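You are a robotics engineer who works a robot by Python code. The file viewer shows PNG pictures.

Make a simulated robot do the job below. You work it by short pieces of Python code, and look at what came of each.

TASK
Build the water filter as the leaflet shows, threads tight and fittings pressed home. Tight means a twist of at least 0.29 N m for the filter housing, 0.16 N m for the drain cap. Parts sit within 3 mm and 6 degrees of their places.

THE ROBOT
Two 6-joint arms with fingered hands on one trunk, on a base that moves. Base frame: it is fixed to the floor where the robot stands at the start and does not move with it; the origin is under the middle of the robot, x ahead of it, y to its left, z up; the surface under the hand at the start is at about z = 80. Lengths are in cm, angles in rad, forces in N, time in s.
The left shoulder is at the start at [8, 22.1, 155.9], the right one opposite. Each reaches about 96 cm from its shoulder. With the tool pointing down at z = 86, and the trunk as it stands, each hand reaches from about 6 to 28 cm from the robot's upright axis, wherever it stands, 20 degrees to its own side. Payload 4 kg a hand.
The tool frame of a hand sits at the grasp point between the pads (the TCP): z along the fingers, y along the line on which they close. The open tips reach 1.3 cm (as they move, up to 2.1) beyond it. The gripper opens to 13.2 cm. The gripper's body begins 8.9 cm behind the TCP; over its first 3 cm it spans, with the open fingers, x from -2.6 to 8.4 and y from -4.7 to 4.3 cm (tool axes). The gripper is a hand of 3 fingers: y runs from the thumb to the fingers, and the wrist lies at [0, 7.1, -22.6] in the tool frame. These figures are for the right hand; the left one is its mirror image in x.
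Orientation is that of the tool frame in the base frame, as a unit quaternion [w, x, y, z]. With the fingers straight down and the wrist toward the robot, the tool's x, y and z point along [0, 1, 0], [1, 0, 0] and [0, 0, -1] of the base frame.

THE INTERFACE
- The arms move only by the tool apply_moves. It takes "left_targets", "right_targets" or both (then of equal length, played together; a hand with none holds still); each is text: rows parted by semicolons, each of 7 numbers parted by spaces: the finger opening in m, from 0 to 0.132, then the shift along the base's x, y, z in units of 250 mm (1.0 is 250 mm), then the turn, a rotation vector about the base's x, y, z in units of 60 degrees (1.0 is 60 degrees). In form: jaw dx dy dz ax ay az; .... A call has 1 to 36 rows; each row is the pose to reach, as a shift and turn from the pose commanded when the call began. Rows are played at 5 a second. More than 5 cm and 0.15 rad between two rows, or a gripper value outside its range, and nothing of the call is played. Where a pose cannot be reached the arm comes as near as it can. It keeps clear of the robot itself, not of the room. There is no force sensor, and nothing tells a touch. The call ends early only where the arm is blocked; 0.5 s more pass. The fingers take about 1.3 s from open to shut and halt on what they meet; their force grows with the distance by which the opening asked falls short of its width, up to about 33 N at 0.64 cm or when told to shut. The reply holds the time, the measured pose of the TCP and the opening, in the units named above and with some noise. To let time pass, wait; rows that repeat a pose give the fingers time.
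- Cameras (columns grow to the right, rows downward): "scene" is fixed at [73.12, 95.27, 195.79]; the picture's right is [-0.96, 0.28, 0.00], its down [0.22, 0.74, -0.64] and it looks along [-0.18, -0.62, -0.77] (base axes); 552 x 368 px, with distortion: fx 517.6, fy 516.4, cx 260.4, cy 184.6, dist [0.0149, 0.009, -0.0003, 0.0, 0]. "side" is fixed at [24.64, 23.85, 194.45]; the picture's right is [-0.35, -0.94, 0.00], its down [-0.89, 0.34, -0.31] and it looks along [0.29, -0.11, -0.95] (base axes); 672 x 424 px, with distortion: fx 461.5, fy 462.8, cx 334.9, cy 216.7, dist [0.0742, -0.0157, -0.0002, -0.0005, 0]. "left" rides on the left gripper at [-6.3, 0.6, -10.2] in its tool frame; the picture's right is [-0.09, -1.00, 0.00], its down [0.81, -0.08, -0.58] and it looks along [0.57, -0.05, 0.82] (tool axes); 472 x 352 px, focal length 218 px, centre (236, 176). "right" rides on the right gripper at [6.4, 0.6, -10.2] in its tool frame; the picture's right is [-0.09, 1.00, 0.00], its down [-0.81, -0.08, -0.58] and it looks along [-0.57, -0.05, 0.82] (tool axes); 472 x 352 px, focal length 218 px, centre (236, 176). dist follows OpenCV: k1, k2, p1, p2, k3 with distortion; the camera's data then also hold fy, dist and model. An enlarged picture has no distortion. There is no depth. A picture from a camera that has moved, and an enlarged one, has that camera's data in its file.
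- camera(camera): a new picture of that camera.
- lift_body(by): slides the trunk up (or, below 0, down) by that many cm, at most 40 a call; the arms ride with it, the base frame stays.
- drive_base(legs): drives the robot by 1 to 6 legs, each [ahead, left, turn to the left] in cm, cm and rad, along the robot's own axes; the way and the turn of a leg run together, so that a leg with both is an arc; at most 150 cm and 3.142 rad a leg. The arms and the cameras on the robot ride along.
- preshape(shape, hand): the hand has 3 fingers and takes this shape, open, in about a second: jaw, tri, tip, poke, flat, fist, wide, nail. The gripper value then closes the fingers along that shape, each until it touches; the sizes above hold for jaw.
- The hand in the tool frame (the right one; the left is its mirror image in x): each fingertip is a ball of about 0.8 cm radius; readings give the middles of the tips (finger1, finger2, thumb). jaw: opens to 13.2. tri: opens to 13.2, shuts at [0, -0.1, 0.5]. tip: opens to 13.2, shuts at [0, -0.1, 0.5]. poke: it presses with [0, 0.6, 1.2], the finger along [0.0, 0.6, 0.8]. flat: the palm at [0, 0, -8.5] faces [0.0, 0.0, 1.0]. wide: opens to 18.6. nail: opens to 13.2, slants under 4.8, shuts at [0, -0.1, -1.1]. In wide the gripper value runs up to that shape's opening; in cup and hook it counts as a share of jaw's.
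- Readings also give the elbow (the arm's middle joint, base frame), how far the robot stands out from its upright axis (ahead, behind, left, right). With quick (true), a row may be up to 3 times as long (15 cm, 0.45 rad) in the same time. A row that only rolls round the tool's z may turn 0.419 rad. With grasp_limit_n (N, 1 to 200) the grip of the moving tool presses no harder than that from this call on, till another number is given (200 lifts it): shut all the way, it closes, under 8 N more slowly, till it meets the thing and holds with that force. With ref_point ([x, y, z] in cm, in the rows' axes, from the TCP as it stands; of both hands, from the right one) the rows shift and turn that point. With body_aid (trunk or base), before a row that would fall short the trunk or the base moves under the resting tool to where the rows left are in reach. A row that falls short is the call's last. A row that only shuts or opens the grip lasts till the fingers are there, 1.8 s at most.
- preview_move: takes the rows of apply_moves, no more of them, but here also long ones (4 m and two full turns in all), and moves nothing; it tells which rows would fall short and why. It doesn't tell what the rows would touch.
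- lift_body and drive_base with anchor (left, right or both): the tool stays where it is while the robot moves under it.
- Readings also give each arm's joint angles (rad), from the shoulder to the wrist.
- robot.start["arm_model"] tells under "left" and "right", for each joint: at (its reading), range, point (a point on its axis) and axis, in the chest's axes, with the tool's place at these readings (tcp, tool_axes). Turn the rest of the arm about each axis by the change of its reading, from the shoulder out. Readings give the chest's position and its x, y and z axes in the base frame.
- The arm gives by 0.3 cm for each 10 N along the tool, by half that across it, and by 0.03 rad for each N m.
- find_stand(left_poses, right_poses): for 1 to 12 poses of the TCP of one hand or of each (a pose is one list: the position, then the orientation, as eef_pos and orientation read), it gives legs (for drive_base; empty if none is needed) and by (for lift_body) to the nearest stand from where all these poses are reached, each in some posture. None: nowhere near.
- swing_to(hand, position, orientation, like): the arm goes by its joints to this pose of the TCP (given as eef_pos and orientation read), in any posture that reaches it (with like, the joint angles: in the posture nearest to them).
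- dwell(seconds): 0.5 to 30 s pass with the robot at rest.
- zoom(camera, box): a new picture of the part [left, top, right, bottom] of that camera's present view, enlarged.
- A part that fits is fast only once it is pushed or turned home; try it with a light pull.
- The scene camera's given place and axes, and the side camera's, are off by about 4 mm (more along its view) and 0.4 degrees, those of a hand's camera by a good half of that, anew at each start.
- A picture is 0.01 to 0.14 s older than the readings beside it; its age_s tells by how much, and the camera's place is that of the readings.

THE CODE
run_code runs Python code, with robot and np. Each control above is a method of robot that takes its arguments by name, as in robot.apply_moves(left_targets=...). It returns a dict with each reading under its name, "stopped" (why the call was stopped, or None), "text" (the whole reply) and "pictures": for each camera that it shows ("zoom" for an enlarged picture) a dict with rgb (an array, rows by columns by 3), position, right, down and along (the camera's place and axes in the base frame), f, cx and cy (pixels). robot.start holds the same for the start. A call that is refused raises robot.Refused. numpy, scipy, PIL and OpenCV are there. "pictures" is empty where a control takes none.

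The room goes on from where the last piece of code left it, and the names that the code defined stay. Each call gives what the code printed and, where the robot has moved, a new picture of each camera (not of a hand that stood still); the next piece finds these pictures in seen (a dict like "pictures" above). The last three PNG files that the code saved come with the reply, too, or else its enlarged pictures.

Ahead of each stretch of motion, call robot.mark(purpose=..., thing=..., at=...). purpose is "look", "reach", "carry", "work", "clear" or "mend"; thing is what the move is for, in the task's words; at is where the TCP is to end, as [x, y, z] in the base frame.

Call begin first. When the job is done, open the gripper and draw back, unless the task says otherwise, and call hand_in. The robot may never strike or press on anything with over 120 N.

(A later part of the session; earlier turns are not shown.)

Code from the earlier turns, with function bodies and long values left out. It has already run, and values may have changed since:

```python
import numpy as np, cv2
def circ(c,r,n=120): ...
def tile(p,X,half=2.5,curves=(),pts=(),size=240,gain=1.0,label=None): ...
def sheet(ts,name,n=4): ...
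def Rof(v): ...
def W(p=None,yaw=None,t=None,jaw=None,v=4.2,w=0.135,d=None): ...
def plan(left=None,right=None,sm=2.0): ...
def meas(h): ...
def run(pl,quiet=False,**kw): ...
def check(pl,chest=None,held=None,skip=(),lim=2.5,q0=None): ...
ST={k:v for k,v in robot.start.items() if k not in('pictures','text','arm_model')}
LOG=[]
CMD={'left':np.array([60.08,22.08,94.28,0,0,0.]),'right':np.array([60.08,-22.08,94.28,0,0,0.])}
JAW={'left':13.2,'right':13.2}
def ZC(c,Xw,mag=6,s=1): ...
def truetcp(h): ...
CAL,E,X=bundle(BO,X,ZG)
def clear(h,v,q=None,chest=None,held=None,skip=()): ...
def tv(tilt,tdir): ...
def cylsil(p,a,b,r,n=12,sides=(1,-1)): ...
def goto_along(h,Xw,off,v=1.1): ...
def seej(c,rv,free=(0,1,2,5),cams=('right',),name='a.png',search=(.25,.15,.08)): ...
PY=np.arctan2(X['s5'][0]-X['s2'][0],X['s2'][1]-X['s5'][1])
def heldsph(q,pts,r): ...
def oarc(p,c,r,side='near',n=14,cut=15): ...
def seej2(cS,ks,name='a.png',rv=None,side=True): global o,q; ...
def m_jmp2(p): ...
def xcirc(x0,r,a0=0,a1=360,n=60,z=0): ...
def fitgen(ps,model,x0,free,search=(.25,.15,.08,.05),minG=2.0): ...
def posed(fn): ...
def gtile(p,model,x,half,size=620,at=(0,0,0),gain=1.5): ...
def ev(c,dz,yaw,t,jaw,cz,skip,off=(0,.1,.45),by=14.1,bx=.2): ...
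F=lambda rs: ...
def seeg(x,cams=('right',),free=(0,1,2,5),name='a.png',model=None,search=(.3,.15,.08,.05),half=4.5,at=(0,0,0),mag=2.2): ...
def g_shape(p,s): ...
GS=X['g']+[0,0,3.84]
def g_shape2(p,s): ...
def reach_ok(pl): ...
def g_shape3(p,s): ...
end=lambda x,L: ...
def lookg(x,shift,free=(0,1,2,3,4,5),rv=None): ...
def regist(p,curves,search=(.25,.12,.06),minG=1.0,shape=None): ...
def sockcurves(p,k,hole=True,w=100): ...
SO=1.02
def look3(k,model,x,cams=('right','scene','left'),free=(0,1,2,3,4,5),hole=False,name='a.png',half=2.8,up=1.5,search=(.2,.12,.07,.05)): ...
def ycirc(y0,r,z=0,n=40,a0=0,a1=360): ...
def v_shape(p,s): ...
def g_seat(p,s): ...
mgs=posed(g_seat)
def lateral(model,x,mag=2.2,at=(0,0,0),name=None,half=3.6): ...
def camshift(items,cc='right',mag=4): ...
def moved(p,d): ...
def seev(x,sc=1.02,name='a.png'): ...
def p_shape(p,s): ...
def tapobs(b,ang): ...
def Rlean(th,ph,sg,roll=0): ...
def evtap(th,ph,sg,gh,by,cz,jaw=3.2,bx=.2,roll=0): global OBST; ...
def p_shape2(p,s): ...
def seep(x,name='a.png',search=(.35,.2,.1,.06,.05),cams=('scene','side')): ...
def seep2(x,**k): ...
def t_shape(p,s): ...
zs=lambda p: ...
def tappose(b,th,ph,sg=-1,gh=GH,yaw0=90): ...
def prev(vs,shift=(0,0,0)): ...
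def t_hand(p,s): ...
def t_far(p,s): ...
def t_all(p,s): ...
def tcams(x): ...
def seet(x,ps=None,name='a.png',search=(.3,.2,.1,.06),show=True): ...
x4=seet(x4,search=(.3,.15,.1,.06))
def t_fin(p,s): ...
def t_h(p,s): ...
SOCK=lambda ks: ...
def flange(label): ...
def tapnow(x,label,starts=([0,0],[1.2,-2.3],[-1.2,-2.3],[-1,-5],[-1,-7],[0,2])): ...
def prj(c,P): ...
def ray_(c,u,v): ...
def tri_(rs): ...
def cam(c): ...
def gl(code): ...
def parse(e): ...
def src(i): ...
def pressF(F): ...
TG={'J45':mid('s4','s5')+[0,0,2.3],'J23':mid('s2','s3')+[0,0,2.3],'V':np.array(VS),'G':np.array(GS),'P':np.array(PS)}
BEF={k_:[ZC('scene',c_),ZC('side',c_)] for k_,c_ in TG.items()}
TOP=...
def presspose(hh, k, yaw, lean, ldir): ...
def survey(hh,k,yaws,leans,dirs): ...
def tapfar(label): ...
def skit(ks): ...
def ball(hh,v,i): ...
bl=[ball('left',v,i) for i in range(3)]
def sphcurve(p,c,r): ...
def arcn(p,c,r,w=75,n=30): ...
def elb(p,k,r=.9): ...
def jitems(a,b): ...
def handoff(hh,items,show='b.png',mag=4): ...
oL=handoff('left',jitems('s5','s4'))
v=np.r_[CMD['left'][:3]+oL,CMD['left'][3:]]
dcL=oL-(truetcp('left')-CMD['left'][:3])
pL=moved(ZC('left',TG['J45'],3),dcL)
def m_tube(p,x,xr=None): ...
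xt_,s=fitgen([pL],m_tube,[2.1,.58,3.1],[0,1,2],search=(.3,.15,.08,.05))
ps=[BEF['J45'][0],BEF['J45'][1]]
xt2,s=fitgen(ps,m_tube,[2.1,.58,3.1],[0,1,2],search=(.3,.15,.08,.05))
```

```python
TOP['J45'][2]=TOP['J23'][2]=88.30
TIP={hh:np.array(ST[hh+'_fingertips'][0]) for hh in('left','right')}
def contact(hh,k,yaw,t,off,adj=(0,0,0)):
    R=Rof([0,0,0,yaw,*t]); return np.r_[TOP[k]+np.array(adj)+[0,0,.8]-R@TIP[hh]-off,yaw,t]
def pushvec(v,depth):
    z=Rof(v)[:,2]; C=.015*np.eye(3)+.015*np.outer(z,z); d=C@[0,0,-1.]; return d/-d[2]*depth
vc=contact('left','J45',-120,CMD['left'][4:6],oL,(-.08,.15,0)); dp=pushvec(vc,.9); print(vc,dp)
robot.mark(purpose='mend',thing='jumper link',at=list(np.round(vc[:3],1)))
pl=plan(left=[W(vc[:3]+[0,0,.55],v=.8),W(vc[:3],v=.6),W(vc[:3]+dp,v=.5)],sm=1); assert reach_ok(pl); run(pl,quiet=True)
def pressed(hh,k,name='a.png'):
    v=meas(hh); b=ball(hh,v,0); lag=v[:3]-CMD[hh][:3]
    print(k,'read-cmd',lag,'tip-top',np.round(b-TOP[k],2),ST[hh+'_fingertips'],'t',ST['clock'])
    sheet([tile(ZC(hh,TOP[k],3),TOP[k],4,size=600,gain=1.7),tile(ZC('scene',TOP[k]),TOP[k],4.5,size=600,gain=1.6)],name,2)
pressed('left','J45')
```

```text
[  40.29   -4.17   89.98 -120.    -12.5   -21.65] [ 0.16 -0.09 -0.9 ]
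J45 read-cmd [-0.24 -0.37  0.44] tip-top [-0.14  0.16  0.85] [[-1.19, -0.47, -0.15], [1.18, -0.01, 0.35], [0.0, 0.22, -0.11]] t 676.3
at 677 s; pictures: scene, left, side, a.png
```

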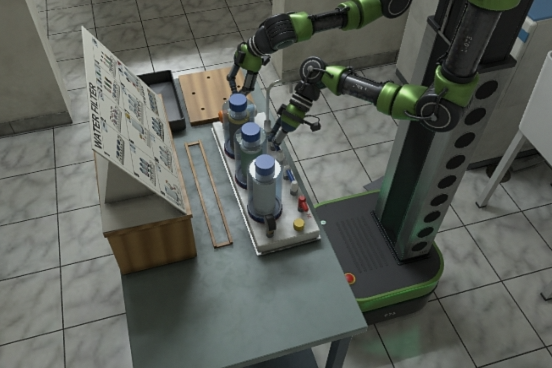

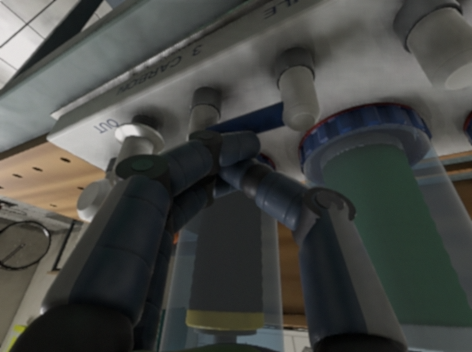

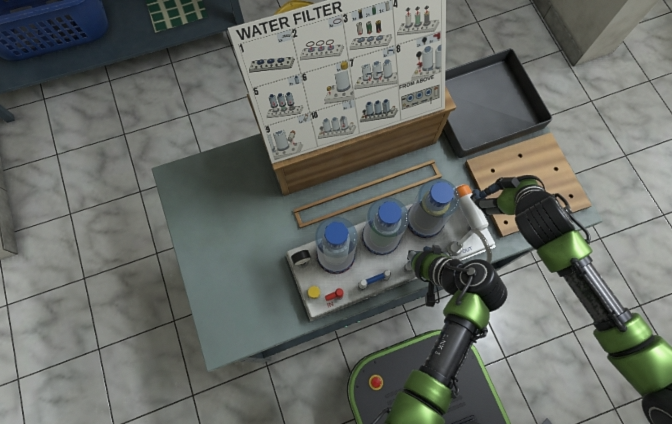

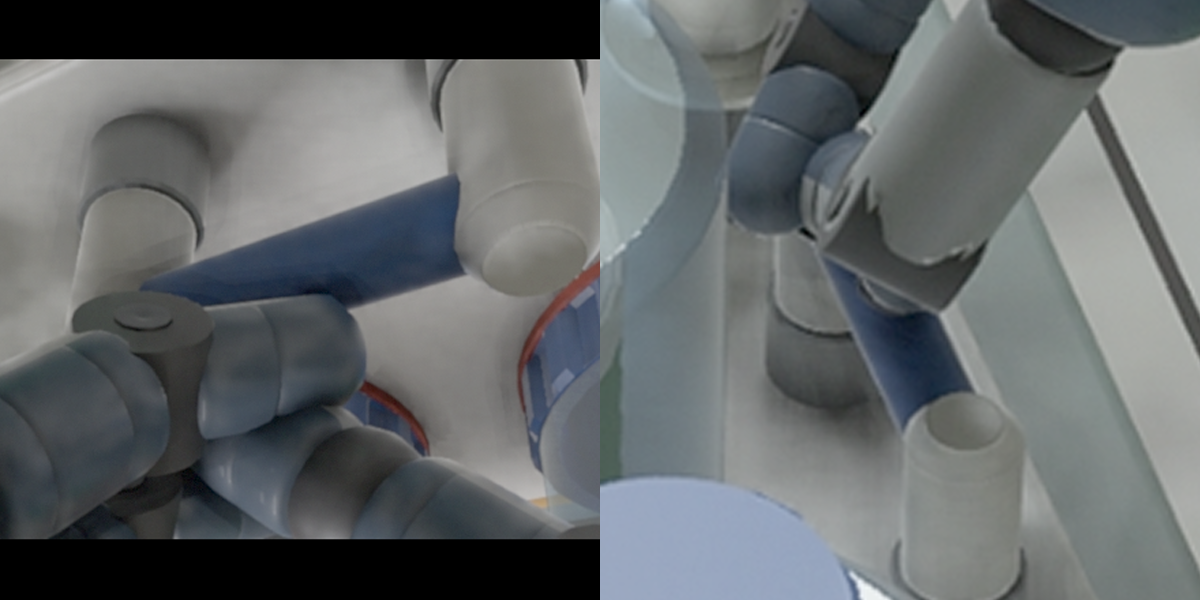

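```python
for e_ in LOG[-2:]:
    dd=parse(e_); print({k_:dd[k_] for k_ in('clock','left_eef_pos','left_orientation','left_joint angles','right_eef_pos','chest position','chest axes')})
print(CMD['left'],meas('left')-CMD['left'])
print(Rof(CMD['left']).round(2))
r=robot.camera(camera='left'); print([k_ for k_ in r])
oo=handoff('left',jitems('s5','s4')[:2],show='b.png')
```

```text
{'clock': '661.9', 'left_eef_pos': '[40.82, -3.54, 91.31]', 'left_orientation': '[0.053, 0.943, -0.254, 0.209]', 'left_joint angles': '[-0.887, -0.124, 0.0, 1.655, -0.806, -1.47, -0.988]', 'right_eef_pos': '[47.79, -20.03, 95.56]', 'chest position': '[0.23, -1.2, 154.55]', 'chest axes': '[[1.0, -0.0021, -0.001], [0.0021, 1.0, 0.0004], [0.001, -0.0004, 1.0]]'}
{'clock': '676.3', 'left_eef_pos': '[40.21, -4.63, 89.52]', 'left_orientation': '[0.054, 0.943, -0.253, 0.21]', 'left_joint angles': '[-0.915, -0.103, 0.0, 1.585, -0.812, -1.457, -0.932]', 'right_eef_pos': '[47.6, -20.07, 95.6]', 'chest position': '[-0.25, -1.38, 154.48]', 'chest axes': '[[1.0, -0.0024, 0.0012], [0.0024, 1.0, 0.0009], [-0.0012, -0.0009, 1.0]]'}
[  40.45   -4.26   89.08 -120.    -12.5   -21.65] [-0.24 -0.37  0.44 -0.04  0.19 -0.16]
[[ 0.78 -0.5   0.37]
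 [-0.45 -0.87 -0.21]
 [ 0.42  0.   -0.91]]
['stopped', 'text', 'taken', 'pictures']
left dc [-0.16 -0.01 -0.03] 0.95 true-cmd [-0.27 -0.41  0.65] read-cmd [-0.24 -0.37  0.44]
at 680 s; pictures: b.png
```

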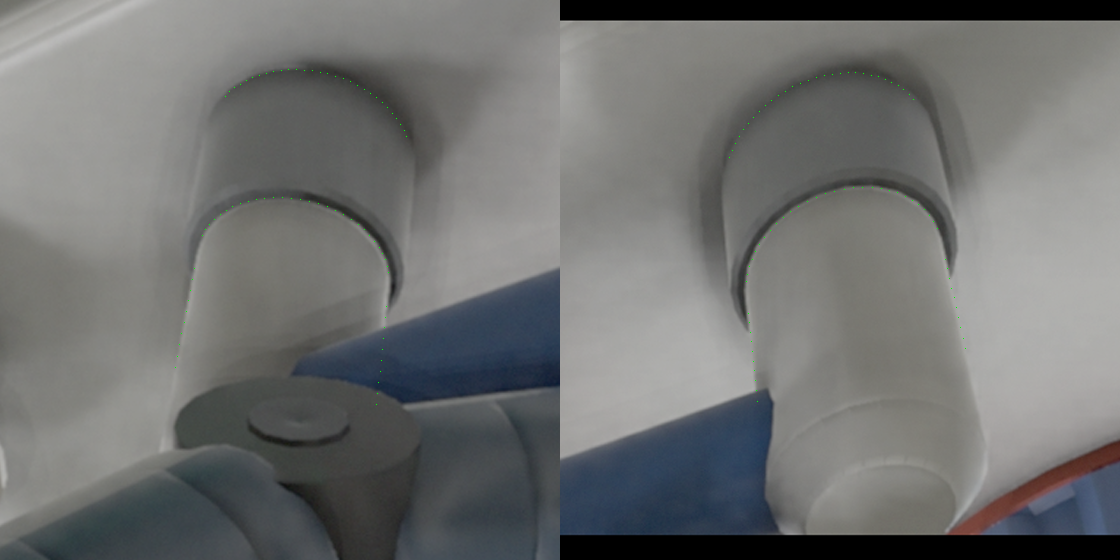

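```python
vb=CMD['left'].copy(); vc1=vc.copy()
t2=tv(22,150); vc=contact('left','J23',-120,t2,oL,(-.02,.15,0)); dp=pushvec(vc,1.15)+[.05,-.08,0]
wl=[W(vb[:3]+[.04,-.06,-.25],v=.25),W(vc1[:3]+[0,0,.2],v=.8),W(vc1[:3]+[-.2,.6,1.9],v=1.6),W(vc[:3]+[-.2,-1.2,2.0],-120,t2,v=3.6),W(vc[:3]+[0,0,.7],v=1.3),W(vc[:3],v=.65),W(vc[:3]+dp,v=.55)]
pl=plan(left=wl,sm=1); check(pl,lim=2.2); assert reach_ok(pl)
print(np.round([ball('left',np.r_[v[:3]+oL,v[3:6]],0)-[0,0,.8] for v in pl['left']],2))
```

```text
left rows 13 ikerr 0.00 margin 0.54 (row 4 joint 4) maxdq 0.09 qend [-0.6  -0.28  1.73 -0.77 -1.24 -1.18] {'s3': (1.7, 12, 10), 's5': (1.9, 0, 10), 'J45': (-1.5, 0, 10), 'J23': (-1.6, 12, 10)}
arm-arm 5.1
[[39.76 -3.25 87.72]
 [39.74 -3.25 87.86]
 [39.63 -3.17 88.6 ]
 [39.49 -2.85 89.73]
 [39.36 -1.27 90.64]
 [39.31  2.13 90.68]
 [39.26  5.54 90.72]
 [39.28  7.94 90.39]
 [39.41  8.72 89.51]
 [39.43  8.82 88.86]
 [39.51  8.76 88.33]
 [39.61  8.68 87.83]
 [39.66  8.64 87.59]]
at 682 s; pictures: scene, side
```

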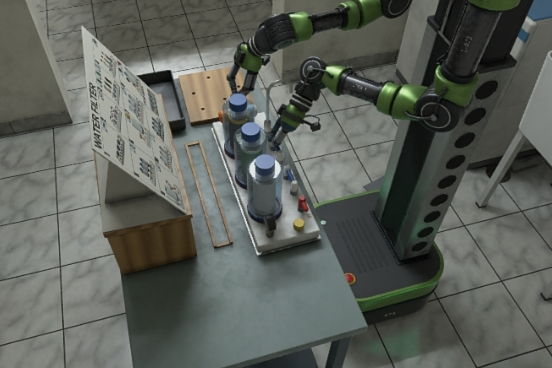

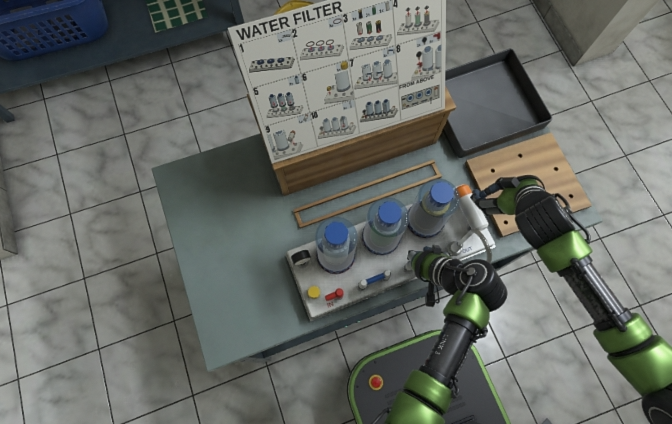

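```python
rows=pl['left']; first=np.r_[vb[:3]+[.04,-.06,-.27],vb[3:6],0]
rows=np.vstack([first,first,rows[1:]])
robot.mark(purpose='mend',thing='second jumper link',at=list(np.round(vc[:3],1)))
run({'left':rows},quiet=True)
pressed('left','J23')
print(ST['chest position'],ST['chest axes'],ST['right_eef_pos'])
oo=handoff('left',jitems('s3','s2')[:2],show=None)
```

```text
J23 read-cmd [-0.25 -0.18  0.66] tip-top [-0.02  0.34  1.04] [[-1.18, -0.54, -0.36], [1.18, -0.11, 0.2], [0.01, 0.35, -0.13]] t 686.1
[-0.27, -1.54, 154.4] [[1.0, -0.0023, 0.0018], [0.0023, 1.0, 0.0013], [-0.0018, -0.0013, 1.0]] [47.51, -20.13, 95.59]
left dc [-0.1   0.08  0.05] 0.94 true-cmd [-0.27 -0.2   0.72] read-cmd [-0.25 -0.18  0.66]
at 689 s; pictures: scene, left, side, a.png
```

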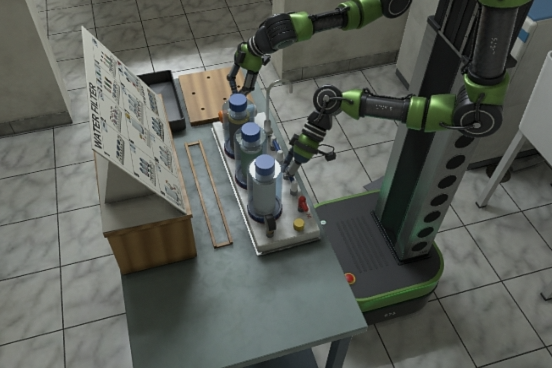

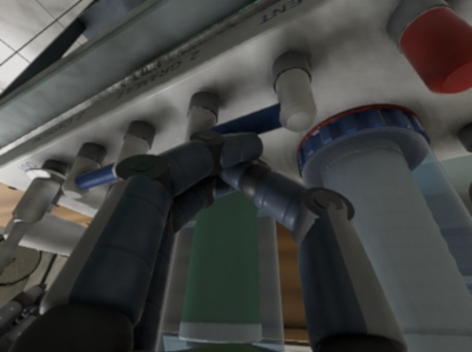

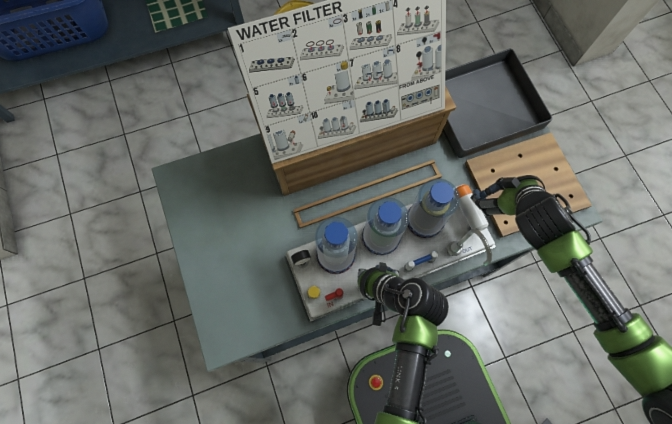

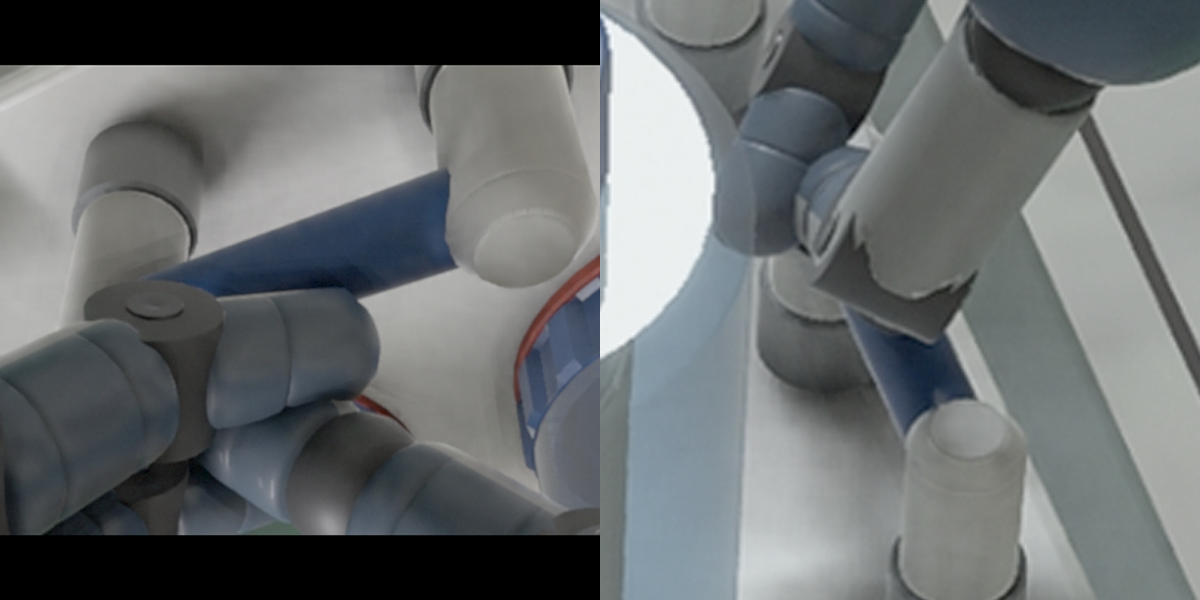

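```python
vb=CMD['left'].copy(); vc1=vc.copy()
t3=tv(24,145); vc=contact('left','V',-125,t3,oL,(0,0,0)); dp=pushvec(vc,.85)+[.03,-.04,0]
wl=[W(vc1[:3]+[0,0,.2],v=.7),W(vc1[:3]+[-.2,.4,1.9],v=1.6),W(vc[:3]+[-.2,-1.0,1.7],-125,t3,v=3.2),W(vc[:3]+[0,0,.7],v=1.2),W(vc[:3],v=.65),W(vc[:3]+dp,v=.5)]
pl=plan(left=wl,sm=1); check(pl,lim=2.2); assert reach_ok(pl)
print(np.round([v[:3]+oL+Rof(v)@TIP['left']-[0,0,.8] for v in pl['left']],2))
assert min(min(clear('left',v)[0][k_][0] for k_ in('H1','H1k','H2','dr')) for v in pl['left'])>1.5
robot.mark(purpose='mend',thing='valve',at=list(np.round(vc[:3],1)))
run(pl,quiet=True)
pressed('left','V')
print(ST['chest position'],ST['chest axes'],ST['right_eef_pos'])
```

```text
left rows 11 ikerr 0.00 margin 0.63 (row 5 joint 2) maxdq 0.14 qend [-0.22 -0.42  1.85 -0.65 -0.9  -1.54] {'s3': (2.0, 0, 10), 'J23': (-1.4, 0, 10), 'V': (-0.7, 10, 10)}
arm-arm 15.4
[[39.53  8.16 87.45]
 [39.42  8.25 88.1 ]
 [39.28  8.44 89.06]
 [39.13  9.44 90.21]
 [39.07 12.42 90.43]
 [39.01 15.41 90.59]
 [39.11 16.75 90.03]
 [39.19 17.13 89.33]
 [39.23 17.1  88.77]
 [39.32 17.03 88.32]
 [39.36 16.99 88.1 ]]
V read-cmd [-0.09 -0.18  0.55] tip-top [0.23 0.12 0.95] [[-1.15, -0.49, -0.05], [1.16, 0.0, 0.3], [0.01, 0.35, -0.13]] t 693.7
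[-0.22, -1.5, 154.53] [[1.0, -0.0022, 0.0013], [0.0022, 1.0, 0.0014], [-0.0013, -0.0014, 1.0]] [47.56, -20.15, 95.57]
at 694 s; pictures: scene, left, side, a.png
```

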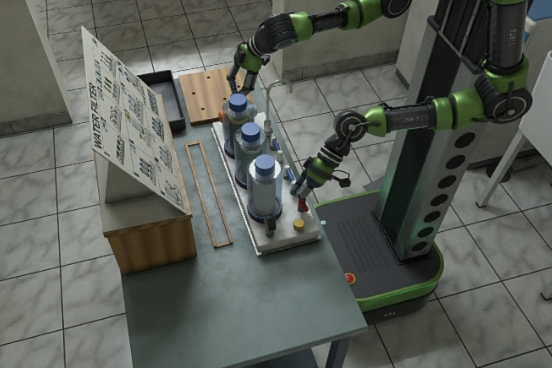

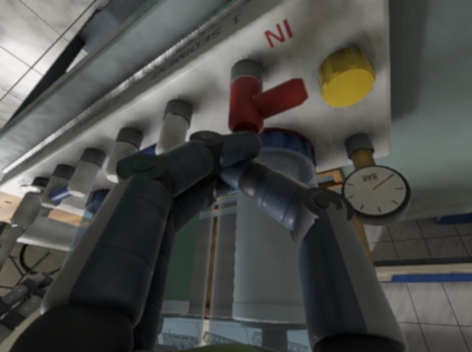

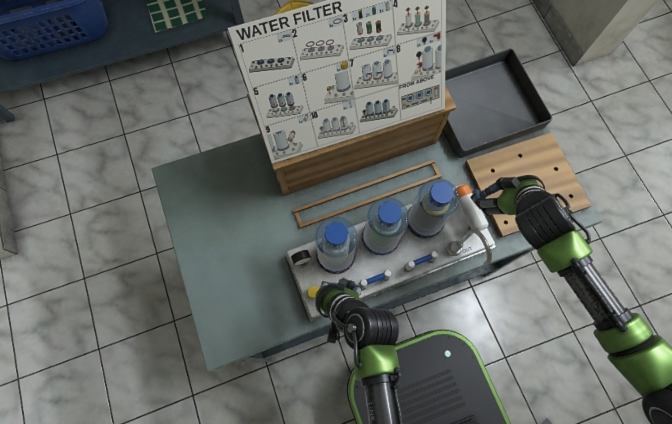

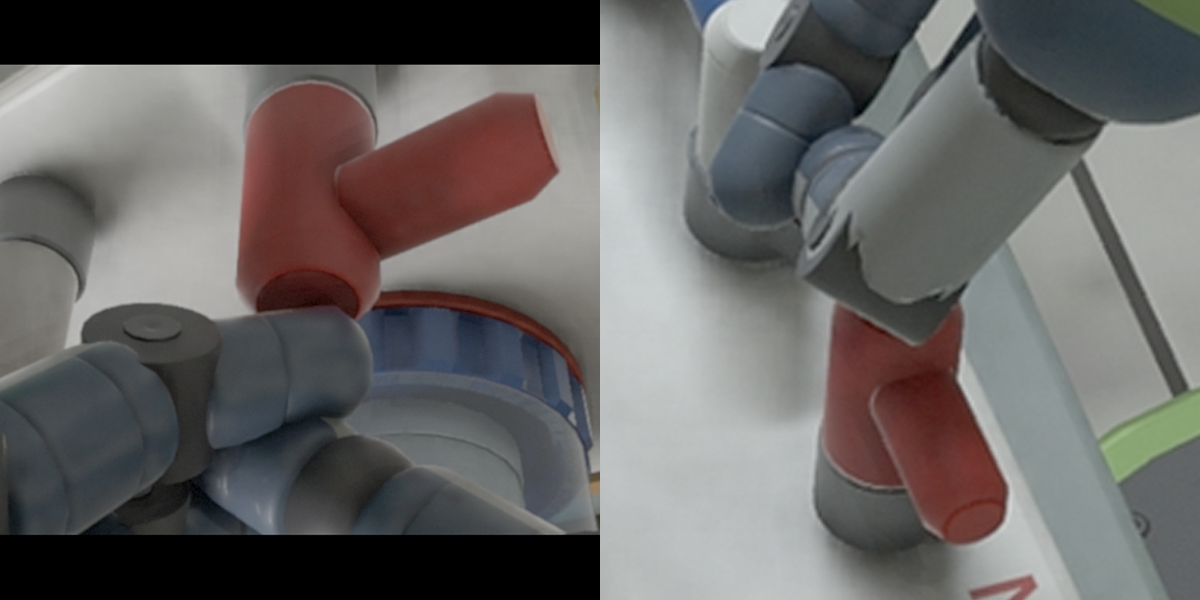

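```python
vb=CMD['left'].copy(); vc1=vc.copy()
t4=tv(36,125); vc=contact('left','G',-130,t4,oL,(-.05,0,0)); dp=np.array([.13,-.16,-.72])
wl=[W(vc1[:3]+[0,0,.2],v=.7),W(vc1[:3]+[-.3,.5,2.0],v=1.6),W([41.8,23.6,94.9],-128,tv(31,133),v=3.2),W(vc[:3]+[-1.2,.9,2.0],-130,t4,v=3.0),W(vc[:3]+[0,0,.7],v=1.3),W(vc[:3],v=.6),W(vc[:3]+dp,v=.45)]
pl=plan(left=wl,sm=1); check(pl,lim=2.2); print(reach_ok(pl))
for v in pl['left']:
    c=clear('left',v)[0]; print(np.round(v[:3]+oL+Rof(v)@TIP['left']-[0,0,.8],2),{k_:(round(float(c[k_][0]),1),c[k_][1]) for k_ in('H1','H1k','G')})
xg,s=fitgen([regist(ZC('left',GS,4),sockcurves(cam('left'),'g',False,w=80))[0],*BEF['G']],mgs,np.r_[GS,0,0,PY,x4[6:]] if len(x4)>6 and False else np.r_[GS,0,0,PY,xs0[6:]] if 'xs0' in globals() else None,[0,1,2,5]) if False else (None,None)
pg=ZC('left',GS,4); sheet([tile(pg,GS,4,curves=[np.c_[np.full(60,GS[0]-.95),GS[1]+2.17*np.cos(np.linspace(0,6.28,60)),GS[2]+2.17*np.sin(np.linspace(0,6.28,60))]],size=600,gain=1.6)],'a.png',1)
```

```text
left rows 13 ikerr 0.00 margin 0.59 (row 4 joint 2) maxdq 0.31 qend [ 0.23 -0.17  1.7   0.09 -0.77 -2.32] {'H1': (0.8, 12, 4), 'G': (-0.8, 12, 10), 'V': (-0.5, 0, 10)}
arm-arm 25.4
True
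[39.31 17.04 88.43] {'H1': (2.7, 0), 'H1k': (7.6, 30), 'G': (6.9, 24)}
[39.19 17.15 89.16] {'H1': (2.9, 0), 'H1k': (7.8, 30), 'G': (7.2, 24)}
[38.97 17.55 90.55] {'H1': (3.1, 0), 'H1k': (7.9, 26), 'G': (7.6, 22)}
[39.6  19.7  91.64] {'H1': (3.2, 0), 'H1k': (7.6, 3), 'G': (7.0, 20)}
[40.58 22.52 92.59] {'H1': (3.9, 0), 'H1k': (7.6, 2), 'G': (6.3, 20)}
[42.4  24.02 93.2 ] {'H1': (4.0, 0), 'H1k': (7.2, 2), 'G': (4.8, 20)}
[45.35 23.79 93.37] {'H1': (2.5, 0), 'H1k': (5.4, 3), 'G': (2.8, 20)}
[48.16 23.52 93.47] {'H1': (1.9, 2), 'H1k': (4.2, 4), 'G': (2.0, 10)}
[49.22 22.99 92.77] {'H1': (1.3, 3), 'H1k': (3.8, 4), 'G': (1.1, 10)}
[49.7  22.63 92.02] {'H1': (0.9, 4), 'H1k': (3.8, 4), 'G': (0.4, 10)}
[49.72 22.61 91.47] {'H1': (0.9, 4), 'H1k': (4.1, 4), 'G': (-0.2, 10)}
[49.79 22.52 91.04] {'H1': (0.8, 4), 'H1k': (4.2, 6), 'G': (-0.6, 10)}
[49.83 22.47 90.83] {'H1': (0.8, 4), 'H1k': (4.2, 6), 'G': (-0.8, 10)}
at 697 s; pictures: scene, side, a.png
```

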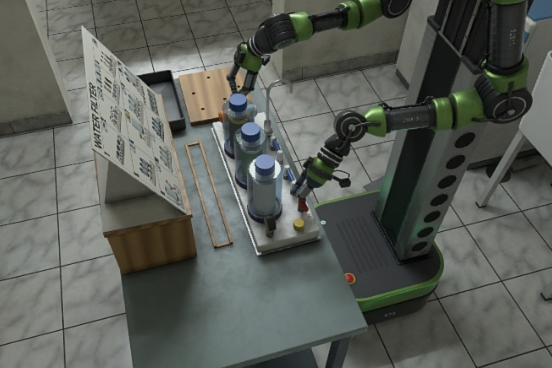

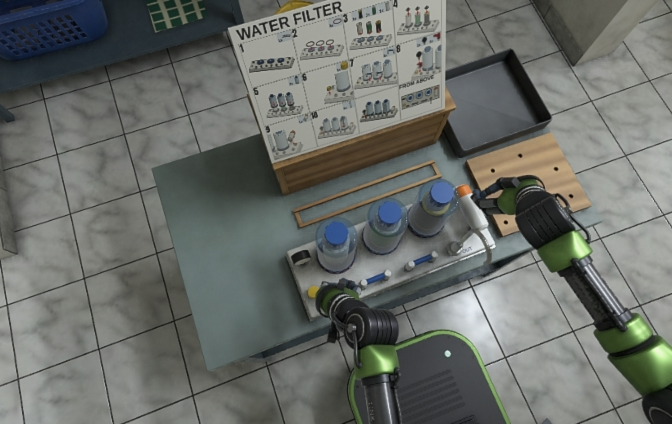

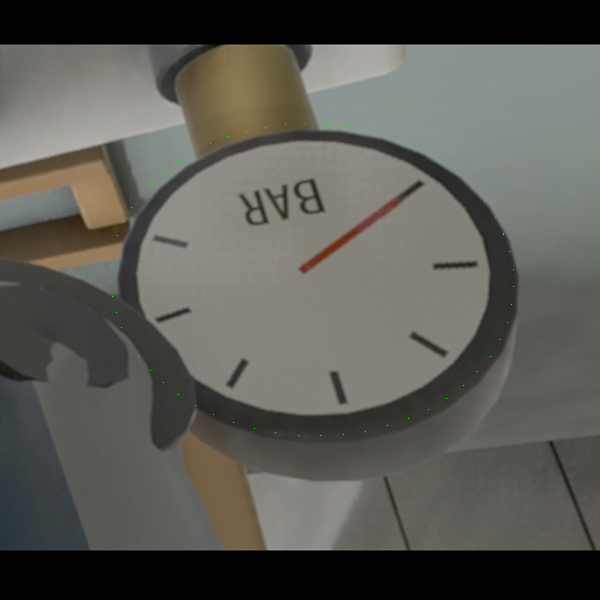

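```python
t4=tv(44,123); vc=contact('left','G',-130,t4,oL,(-.05,0,0)); dp=np.array([.14,-.16,-.66])
wl=[W(vc1[:3]+[0,0,.2],v=.7),W(vc1[:3]+[-.3,.5,2.0],v=1.6),W([41.8,23.6,94.7],-128,tv(34,133),v=3.0,w=.1),W(vc[:3]+[-1.2,.9,2.0],-130,t4,v=2.8,w=.1),W(vc[:3]+[0,0,.7],v=1.3),W(vc[:3],v=.6),W(vc[:3]+dp,v=.45)]
pl=plan(left=wl,sm=1); check(pl,lim=2.2); assert reach_ok(pl)
mh=min(clear('left',v)[0]['H1'][0] for v in pl['left']); print(mh); assert mh>1.2
robot.mark(purpose='mend',thing='gauge',at=list(np.round(vc[:3],1)))
run(pl,quiet=True)
pressed('left','G')
print(ST['chest position'],ST['chest axes'],ST['right_eef_pos'])
```

```text
left rows 13 ikerr 0.00 margin 0.50 (row 7 joint 5) maxdq 0.33 qend [ 0.32 -0.17  1.66  0.35 -0.73 -2.49] {'H1': (1.2, 12, 2), 'G': (-0.7, 12, 10), 'V': (-0.4, 0, 10)}
arm-arm 25.4
1.2412701463125906
G read-cmd [0.01 0.07 0.53] tip-top [0.12 0.26 0.94] [[-1.19, -0.27, -0.02], [1.16, 0.0, 0.3], [-0.01, 0.39, 0.03]] t 702.4
[-0.24, -1.35, 154.57] [[1.0, -0.0022, 0.0011], [0.0022, 1.0, 0.0009], [-0.0011, -0.0009, 1.0]] [47.57, -20.07, 95.67]
at 703 s; pictures: scene, left, side, a.png
```

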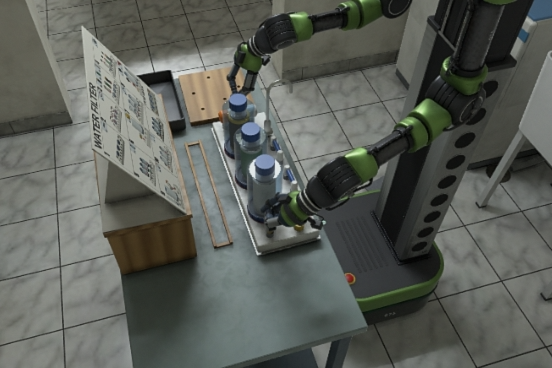

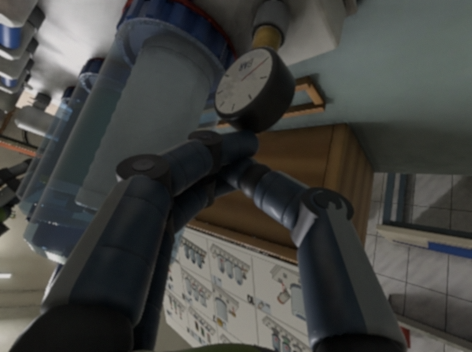

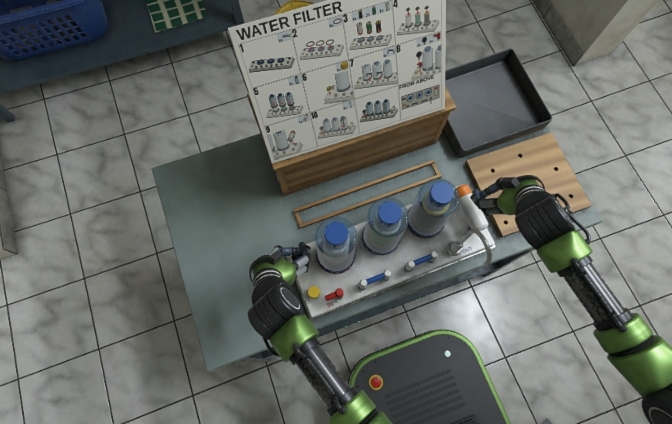

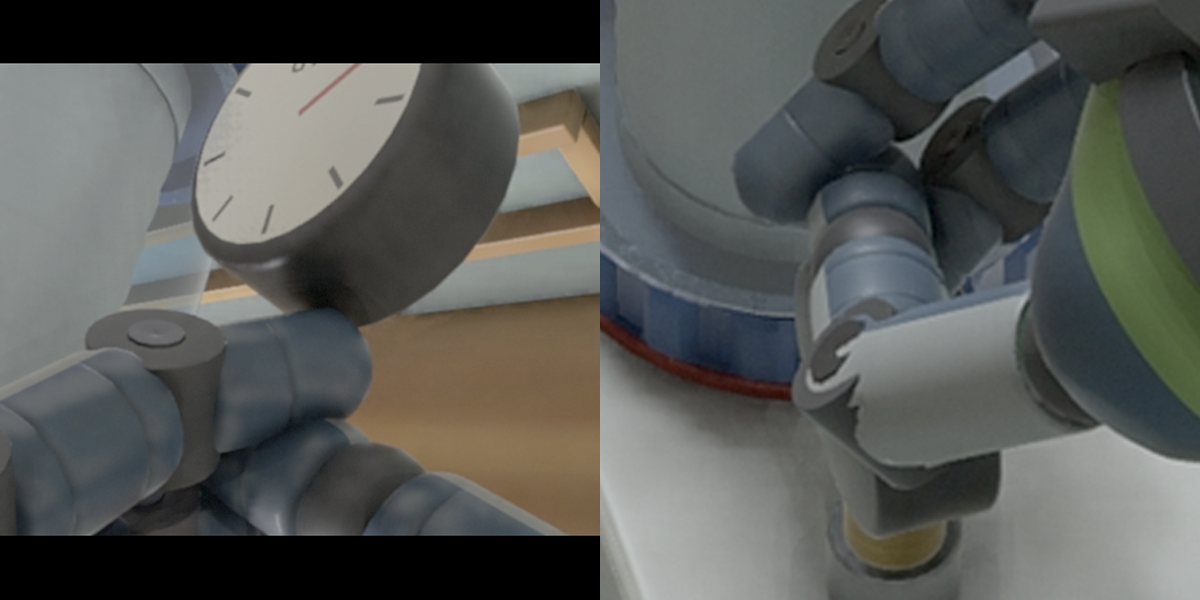

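```python
import ast
def tilt(i):
    dd=parse(LOG[i]); A=np.array(ast.literal_eval(dd['chest axes'])); return dd['clock'],round(A[0,2]*1e4),round(A[1,2]*1e4),ast.literal_eval(dd['chest position'])
for nm,ids in (('plug1',(38,39,40)),('plug2',(44,45,46)),('plug3',(50,51,52)),('J45',(147,148,149,150,151)),('J23',(157,158,159,160)),('G',(168,169,170,171)),('V',(177,178,179,180)),('P',(186,187,188,189)),('tap1',(197,198,199,200,201)),('tap2',(207,208,209,210)),('now',range(211,len(LOG)))):
    print(nm,[tilt(i)[:3] for i in ids])
```

```text
plug1 [('90.8', -17, 11), ('92.8', -10, 9), ('94.0', -17, 10)]
plug2 [('107.0', -16, 7), ('108.6', -9, 7), ('109.5', -16, 7)]
plug3 [('121.1', -17, 4), ('123.0', -4, 7), ('123.9', -13, 6)]
J45 [('529.9', -11, -2), ('531.1', -1, -3), ('532.0', 7, -7), ('533.0', -17, 1), ('534.6', -11, -2)]
J23 [('548.4', -12, -4), ('549.9', 3, -5), ('550.9', -14, -7), ('551.9', -12, -4)]
G [('571.3', -20, -10), ('572.7', -4, -6), ('573.7', -22, -12), ('574.4', -18, -10)]
V [('591.8', -14, -6), ('593.2', -3, -2), ('594.1', -18, -5), ('595.3', -13, -6)]
P [('611.2', -14, 2), ('612.5', 4, -7), ('613.4', -15, 3), ('614.2', -14, 2)]
tap1 [('631.5', -8, -1), ('632.7', 3, 0), ('633.6', -14, -2), ('634.2', -16, -4), ('635.5', -8, -2)]
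tap2 [('645.3', -8, -1), ('646.6', 5, -2), ('647.7', -12, 0), ('649.0', -8, -1)]
now [('652.9', -7, -1), ('654.5', -6, -2), ('655.5', -4, -3), ('655.7', -4, -2), ('656.3', 0, -1), ('657.6', -8, -2), ('661.9', -10, 4), ('676.3', 12, 9), ('686.1', 18, 13), ('693.7', 13, 14), ('702.4', 11, 9)]
at 703 s; pictures: none, as the robot has not moved
```

```python
vcG=vc.copy()
oR=np.array([0.0,0.25,0.05]); vc=contact('right','P',120,CMD['right'][4:6],oR,(0,0,0)); dp=pushvec(vc,1.1)+[.03,.08,0]; print(vc,dp)
wl=[W(vcG[:3]+[0,0,.25],v=.6),W(vcG[:3]+[-.5,.8,2.0],v=1.5),W([44.5,31,99.5],-132,tv(34,122),v=3.0,jaw=0),W([41,35.5,102.5],-133,tv(28,122),v=2.6,jaw=7)]
wr=[W(vc[:3]+[0,0,2.0],v=.7),W(vc[:3]+[0,0,.7],v=.9),W(vc[:3],v=.6),W(vc[:3]+dp,v=.55)]
pl=plan(left=wl,right=wr,sm=1); check(pl,lim=2.5); assert reach_ok(pl)
print(pl['left'].round(1)); print(pl['right'].round(2))
mh=min(clear('right',v)[0][k_][0] for v in pl['right'] for k_ in('H3','hook','tap')); print(mh); assert mh>1.5
robot.mark(purpose='mend',thing='post filter',at=list(np.round(vc[:3],1)))
run(pl,quiet=True)
pressed('right','P')
print(tilt(len(LOG)-1))
```

```text
[ 47.85 -19.46  92.16 120.    15.   -25.98] [ 0.27  0.22 -1.1 ]
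left rows 10 ikerr 0.00 margin 0.16 (row 9 joint 5) maxdq 0.08 qend [ 0.68 -0.21  2.07  0.31 -1.21 -2.84] {'H1': (1.3, 0, 2), 'G': (-0.4, 0, 10)}
right rows 10 ikerr 0.00 margin 0.68 (row 0 joint 2) maxdq 0.03 qend [-0.17 -0.26  1.74 -0.66 -0.88 -1.46] {'H3': (2.2, 9, 14), 'P': (-1.3, 9, 0)}
arm-arm 28.2
[[  50.4   22.2   93.1 -130.   -36.9  -24.     0. ]
 [  50.3   22.3   93.7 -130.   -36.9  -24.     0. ]
 [  49.9   22.8   94.9 -130.   -36.9  -24.     0. ]
 [  48.9   24.3   96.1 -130.3  -35.6  -23.     0. ]
 [  47.4   26.6   97.2 -130.9  -33.3  -21.3    0. ]
 [  45.9   28.8   98.4 -131.5  -31.   -19.6    0. ]
 [  44.5   31.    99.5 -132.   -28.8  -18.     7. ]
 [  43.1   32.8  100.7 -132.4  -26.7  -16.7    7. ]
 [  41.7   34.6  101.9 -132.8  -24.7  -15.5    7. ]
 [  41.    35.5  102.5 -133.   -23.7  -14.8    7. ]]
[[ 47.79 -20.12  95.33 120.    15.   -25.98   0.  ]
 [ 47.81 -19.85  94.85 120.    15.   -25.98   0.  ]
 [ 47.84 -19.58  94.37 120.    15.   -25.98   0.  ]
 [ 47.85 -19.46  93.75 120.    15.   -25.98   0.  ]
 [ 47.85 -19.46  93.05 120.    15.   -25.98   0.  ]
 [ 47.85 -19.46  92.5  120.    15.   -25.98   0.  ]
 [ 47.88 -19.44  92.04 120.    15.   -25.98   0.  ]
 [ 47.98 -19.36  91.63 120.    15.   -25.98   0.  ]
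 [ 48.08 -19.28  91.21 120.    15.   -25.98   0.  ]
 [ 48.12 -19.25  91.06 120.    15.   -25.98   0.  ]]
2.2241998048830287
P read-cmd [-0.11  0.29  0.65] tip-top [ 0.21 -0.43  0.69] [[1.28, -0.6, -0.1], [-1.17, -0.02, 0.31], [-0.03, 0.33, -0.15]] t 709.0
('709.0', 6, -8, [-0.16, -1.08, 154.46])
at 709 s; pictures: scene, right, left, side, a.png
```

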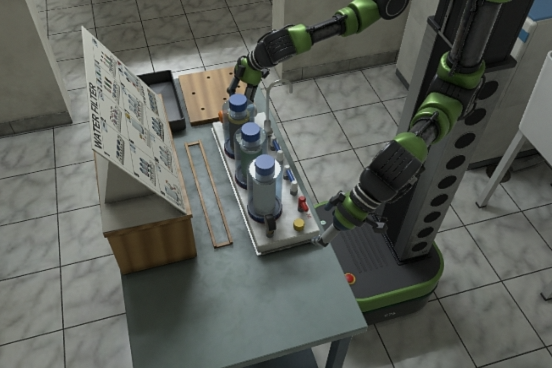

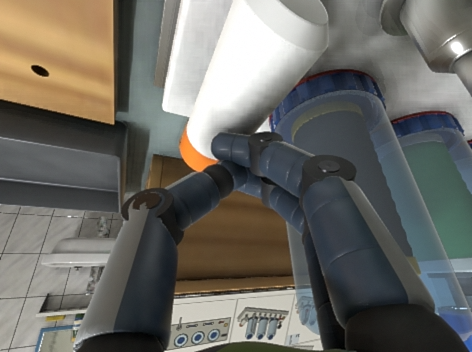

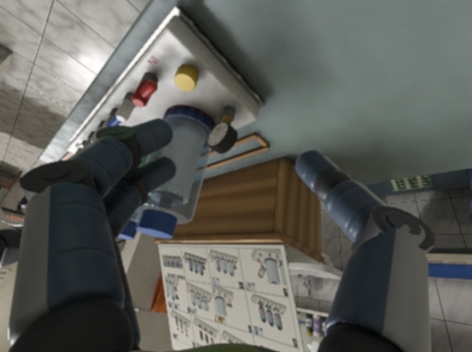

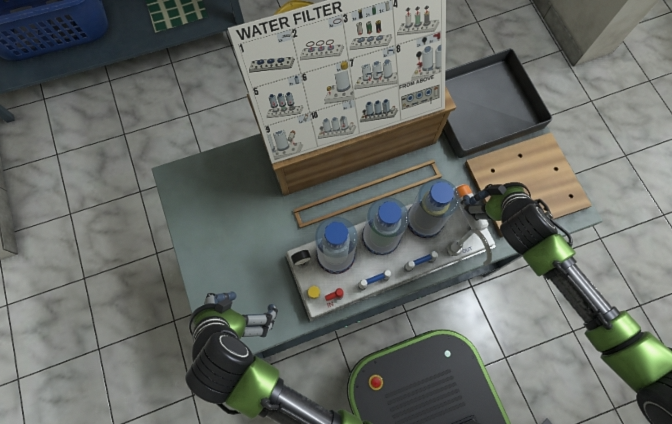

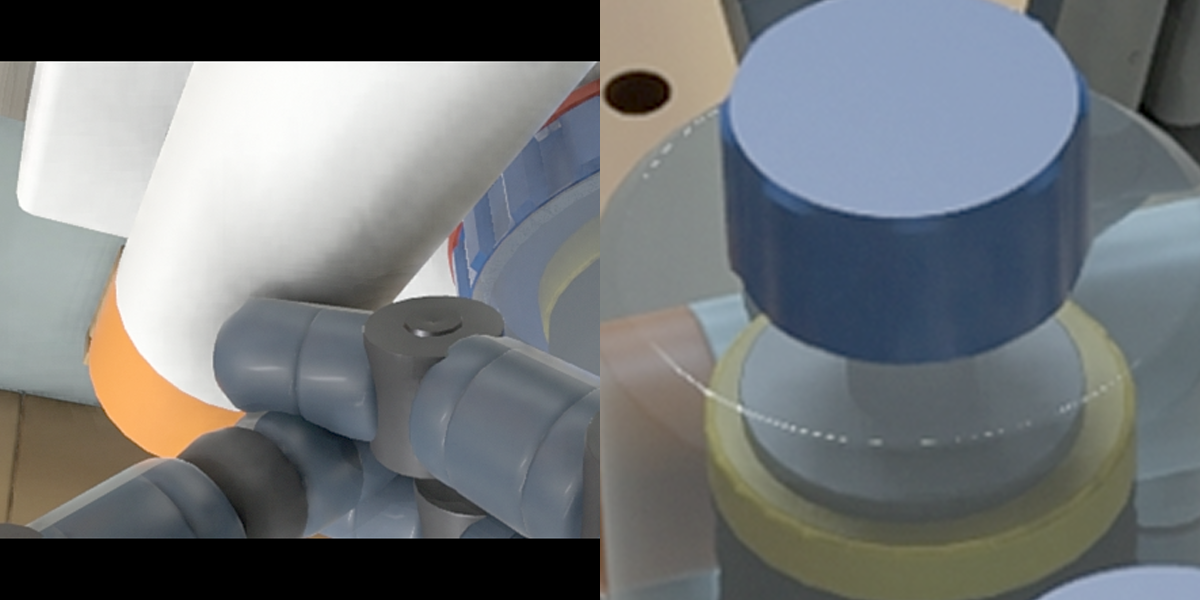

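```python
vb=CMD['right'].copy()
run({'right':np.array([np.r_[vb[:3]+[.05,.08,-.25],vb[3:],0],np.r_[vb[:3]+[.1,.17,-.48],vb[3:],0]])},quiet=True)
pressed('right','P'); print(tilt(len(LOG)-1))
```

```text
P read-cmd [-0.11  0.12  1.17] tip-top [ 0.34 -0.61  0.96] [[1.22, -0.77, -0.33], [-1.17, -0.02, 0.31], [-0.03, 0.33, -0.15]] t 709.8
('709.8', 16, -14, [-0.29, -1.02, 154.53])
at 710 s; pictures: scene, side, a.png
```

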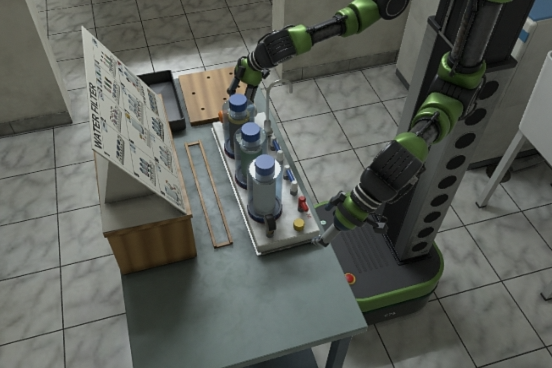

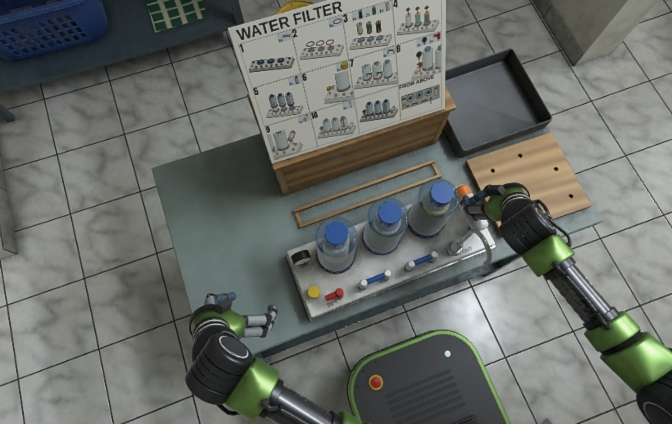

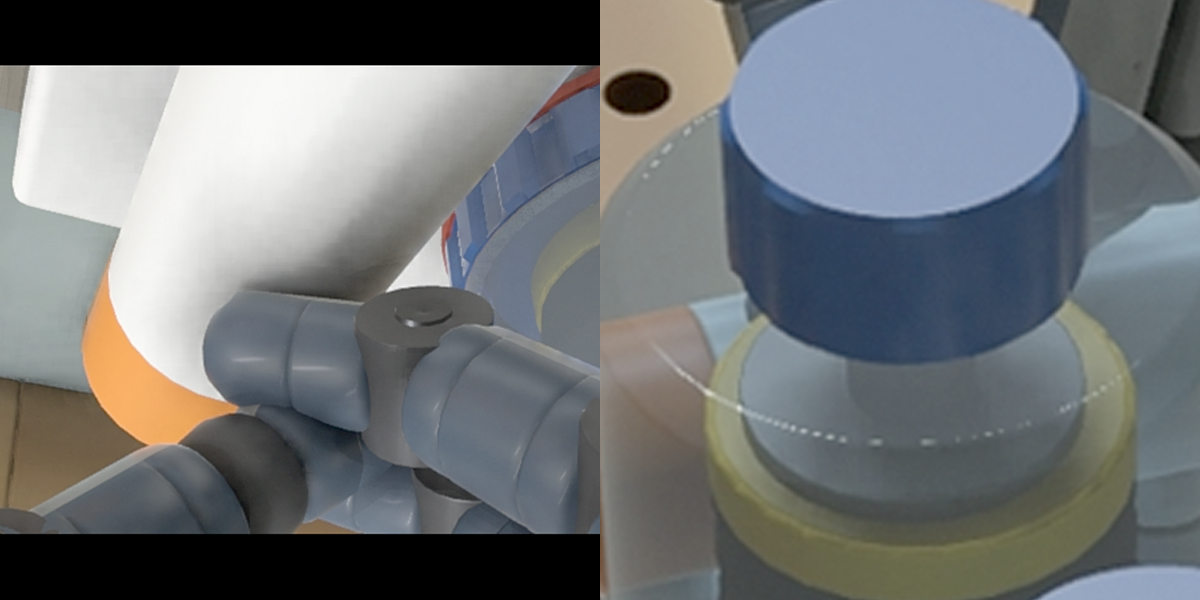

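```python
wr=[W(vc[:3]+[0,0,.2],v=.7),W(vc[:3]+[-.3,-.4,2.2],v=1.6),W([45,-27,98.5],123,tv(30,222),v=3.2,jaw=0),W([41.5,-34,102],126,tv(28,230),v=3.0,jaw=7)]
pl=plan(right=wr,sm=1.5); check(pl,lim=2.5); assert reach_ok(pl)
robot.mark(purpose='clear',thing='post filter',at=[41.5,-34,102])
run(pl)
for hh in('left','right'):
    c=clear(hh,np.r_[CMD[hh],JAW[hh]])[0]; kk=min(c,key=lambda k_:c[k_][0]); print(hh,kk,round(c[kk][0],1))
xx,ps=tapfar('tap')
AFT={k_:[ZC('scene',c_),ZC('side',c_)] for k_,c_ in TG.items()}
sheet([tile(AFT[k_][j_],TG[k_],4.6,size=370,gain=1.5) for j_ in (0,1) for k_ in TG],'a.png',5)
sheet([gtile(p_,posed(t_all),xx,11,at=(-3.5,0,8),gain=1.3,size=620) for p_ in ps],'b.png',2)
print(ST['clock'],tilt(len(LOG)-1))
```

```text
right rows 11 ikerr 0.00 margin 0.44 (row 10 joint 5) maxdq 0.22 qend [ 0.53 -0.3   2.12  0.12 -1.12 -2.57] {'H3': (2.1, 0, 14), 'P': (-1.4, 0, 0), 'hook': (2.3, 0, 36)}
arm-arm 23.6
right cmd [ 41.5  -34.   102.   126.    21.45 -18.  ] err [-0.15  0.05 -0.01 -0.36 -0.12  0.05] grip 6.91 q [ 0.53 -0.32  2.15  0.13 -1.12 -2.57]
t 712.7 chest [0.13, -1.21, 154.39]
left H1 14.6
right P 14.8
tap base [-0.04  0.06 -0.08] rot [0.38 0.1  0.23] 0.91
712.7 ('712.7', -10, -1, [0.13, -1.21, 154.39])
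at 713 s; pictures: scene, right, side, a.png, b.png
```

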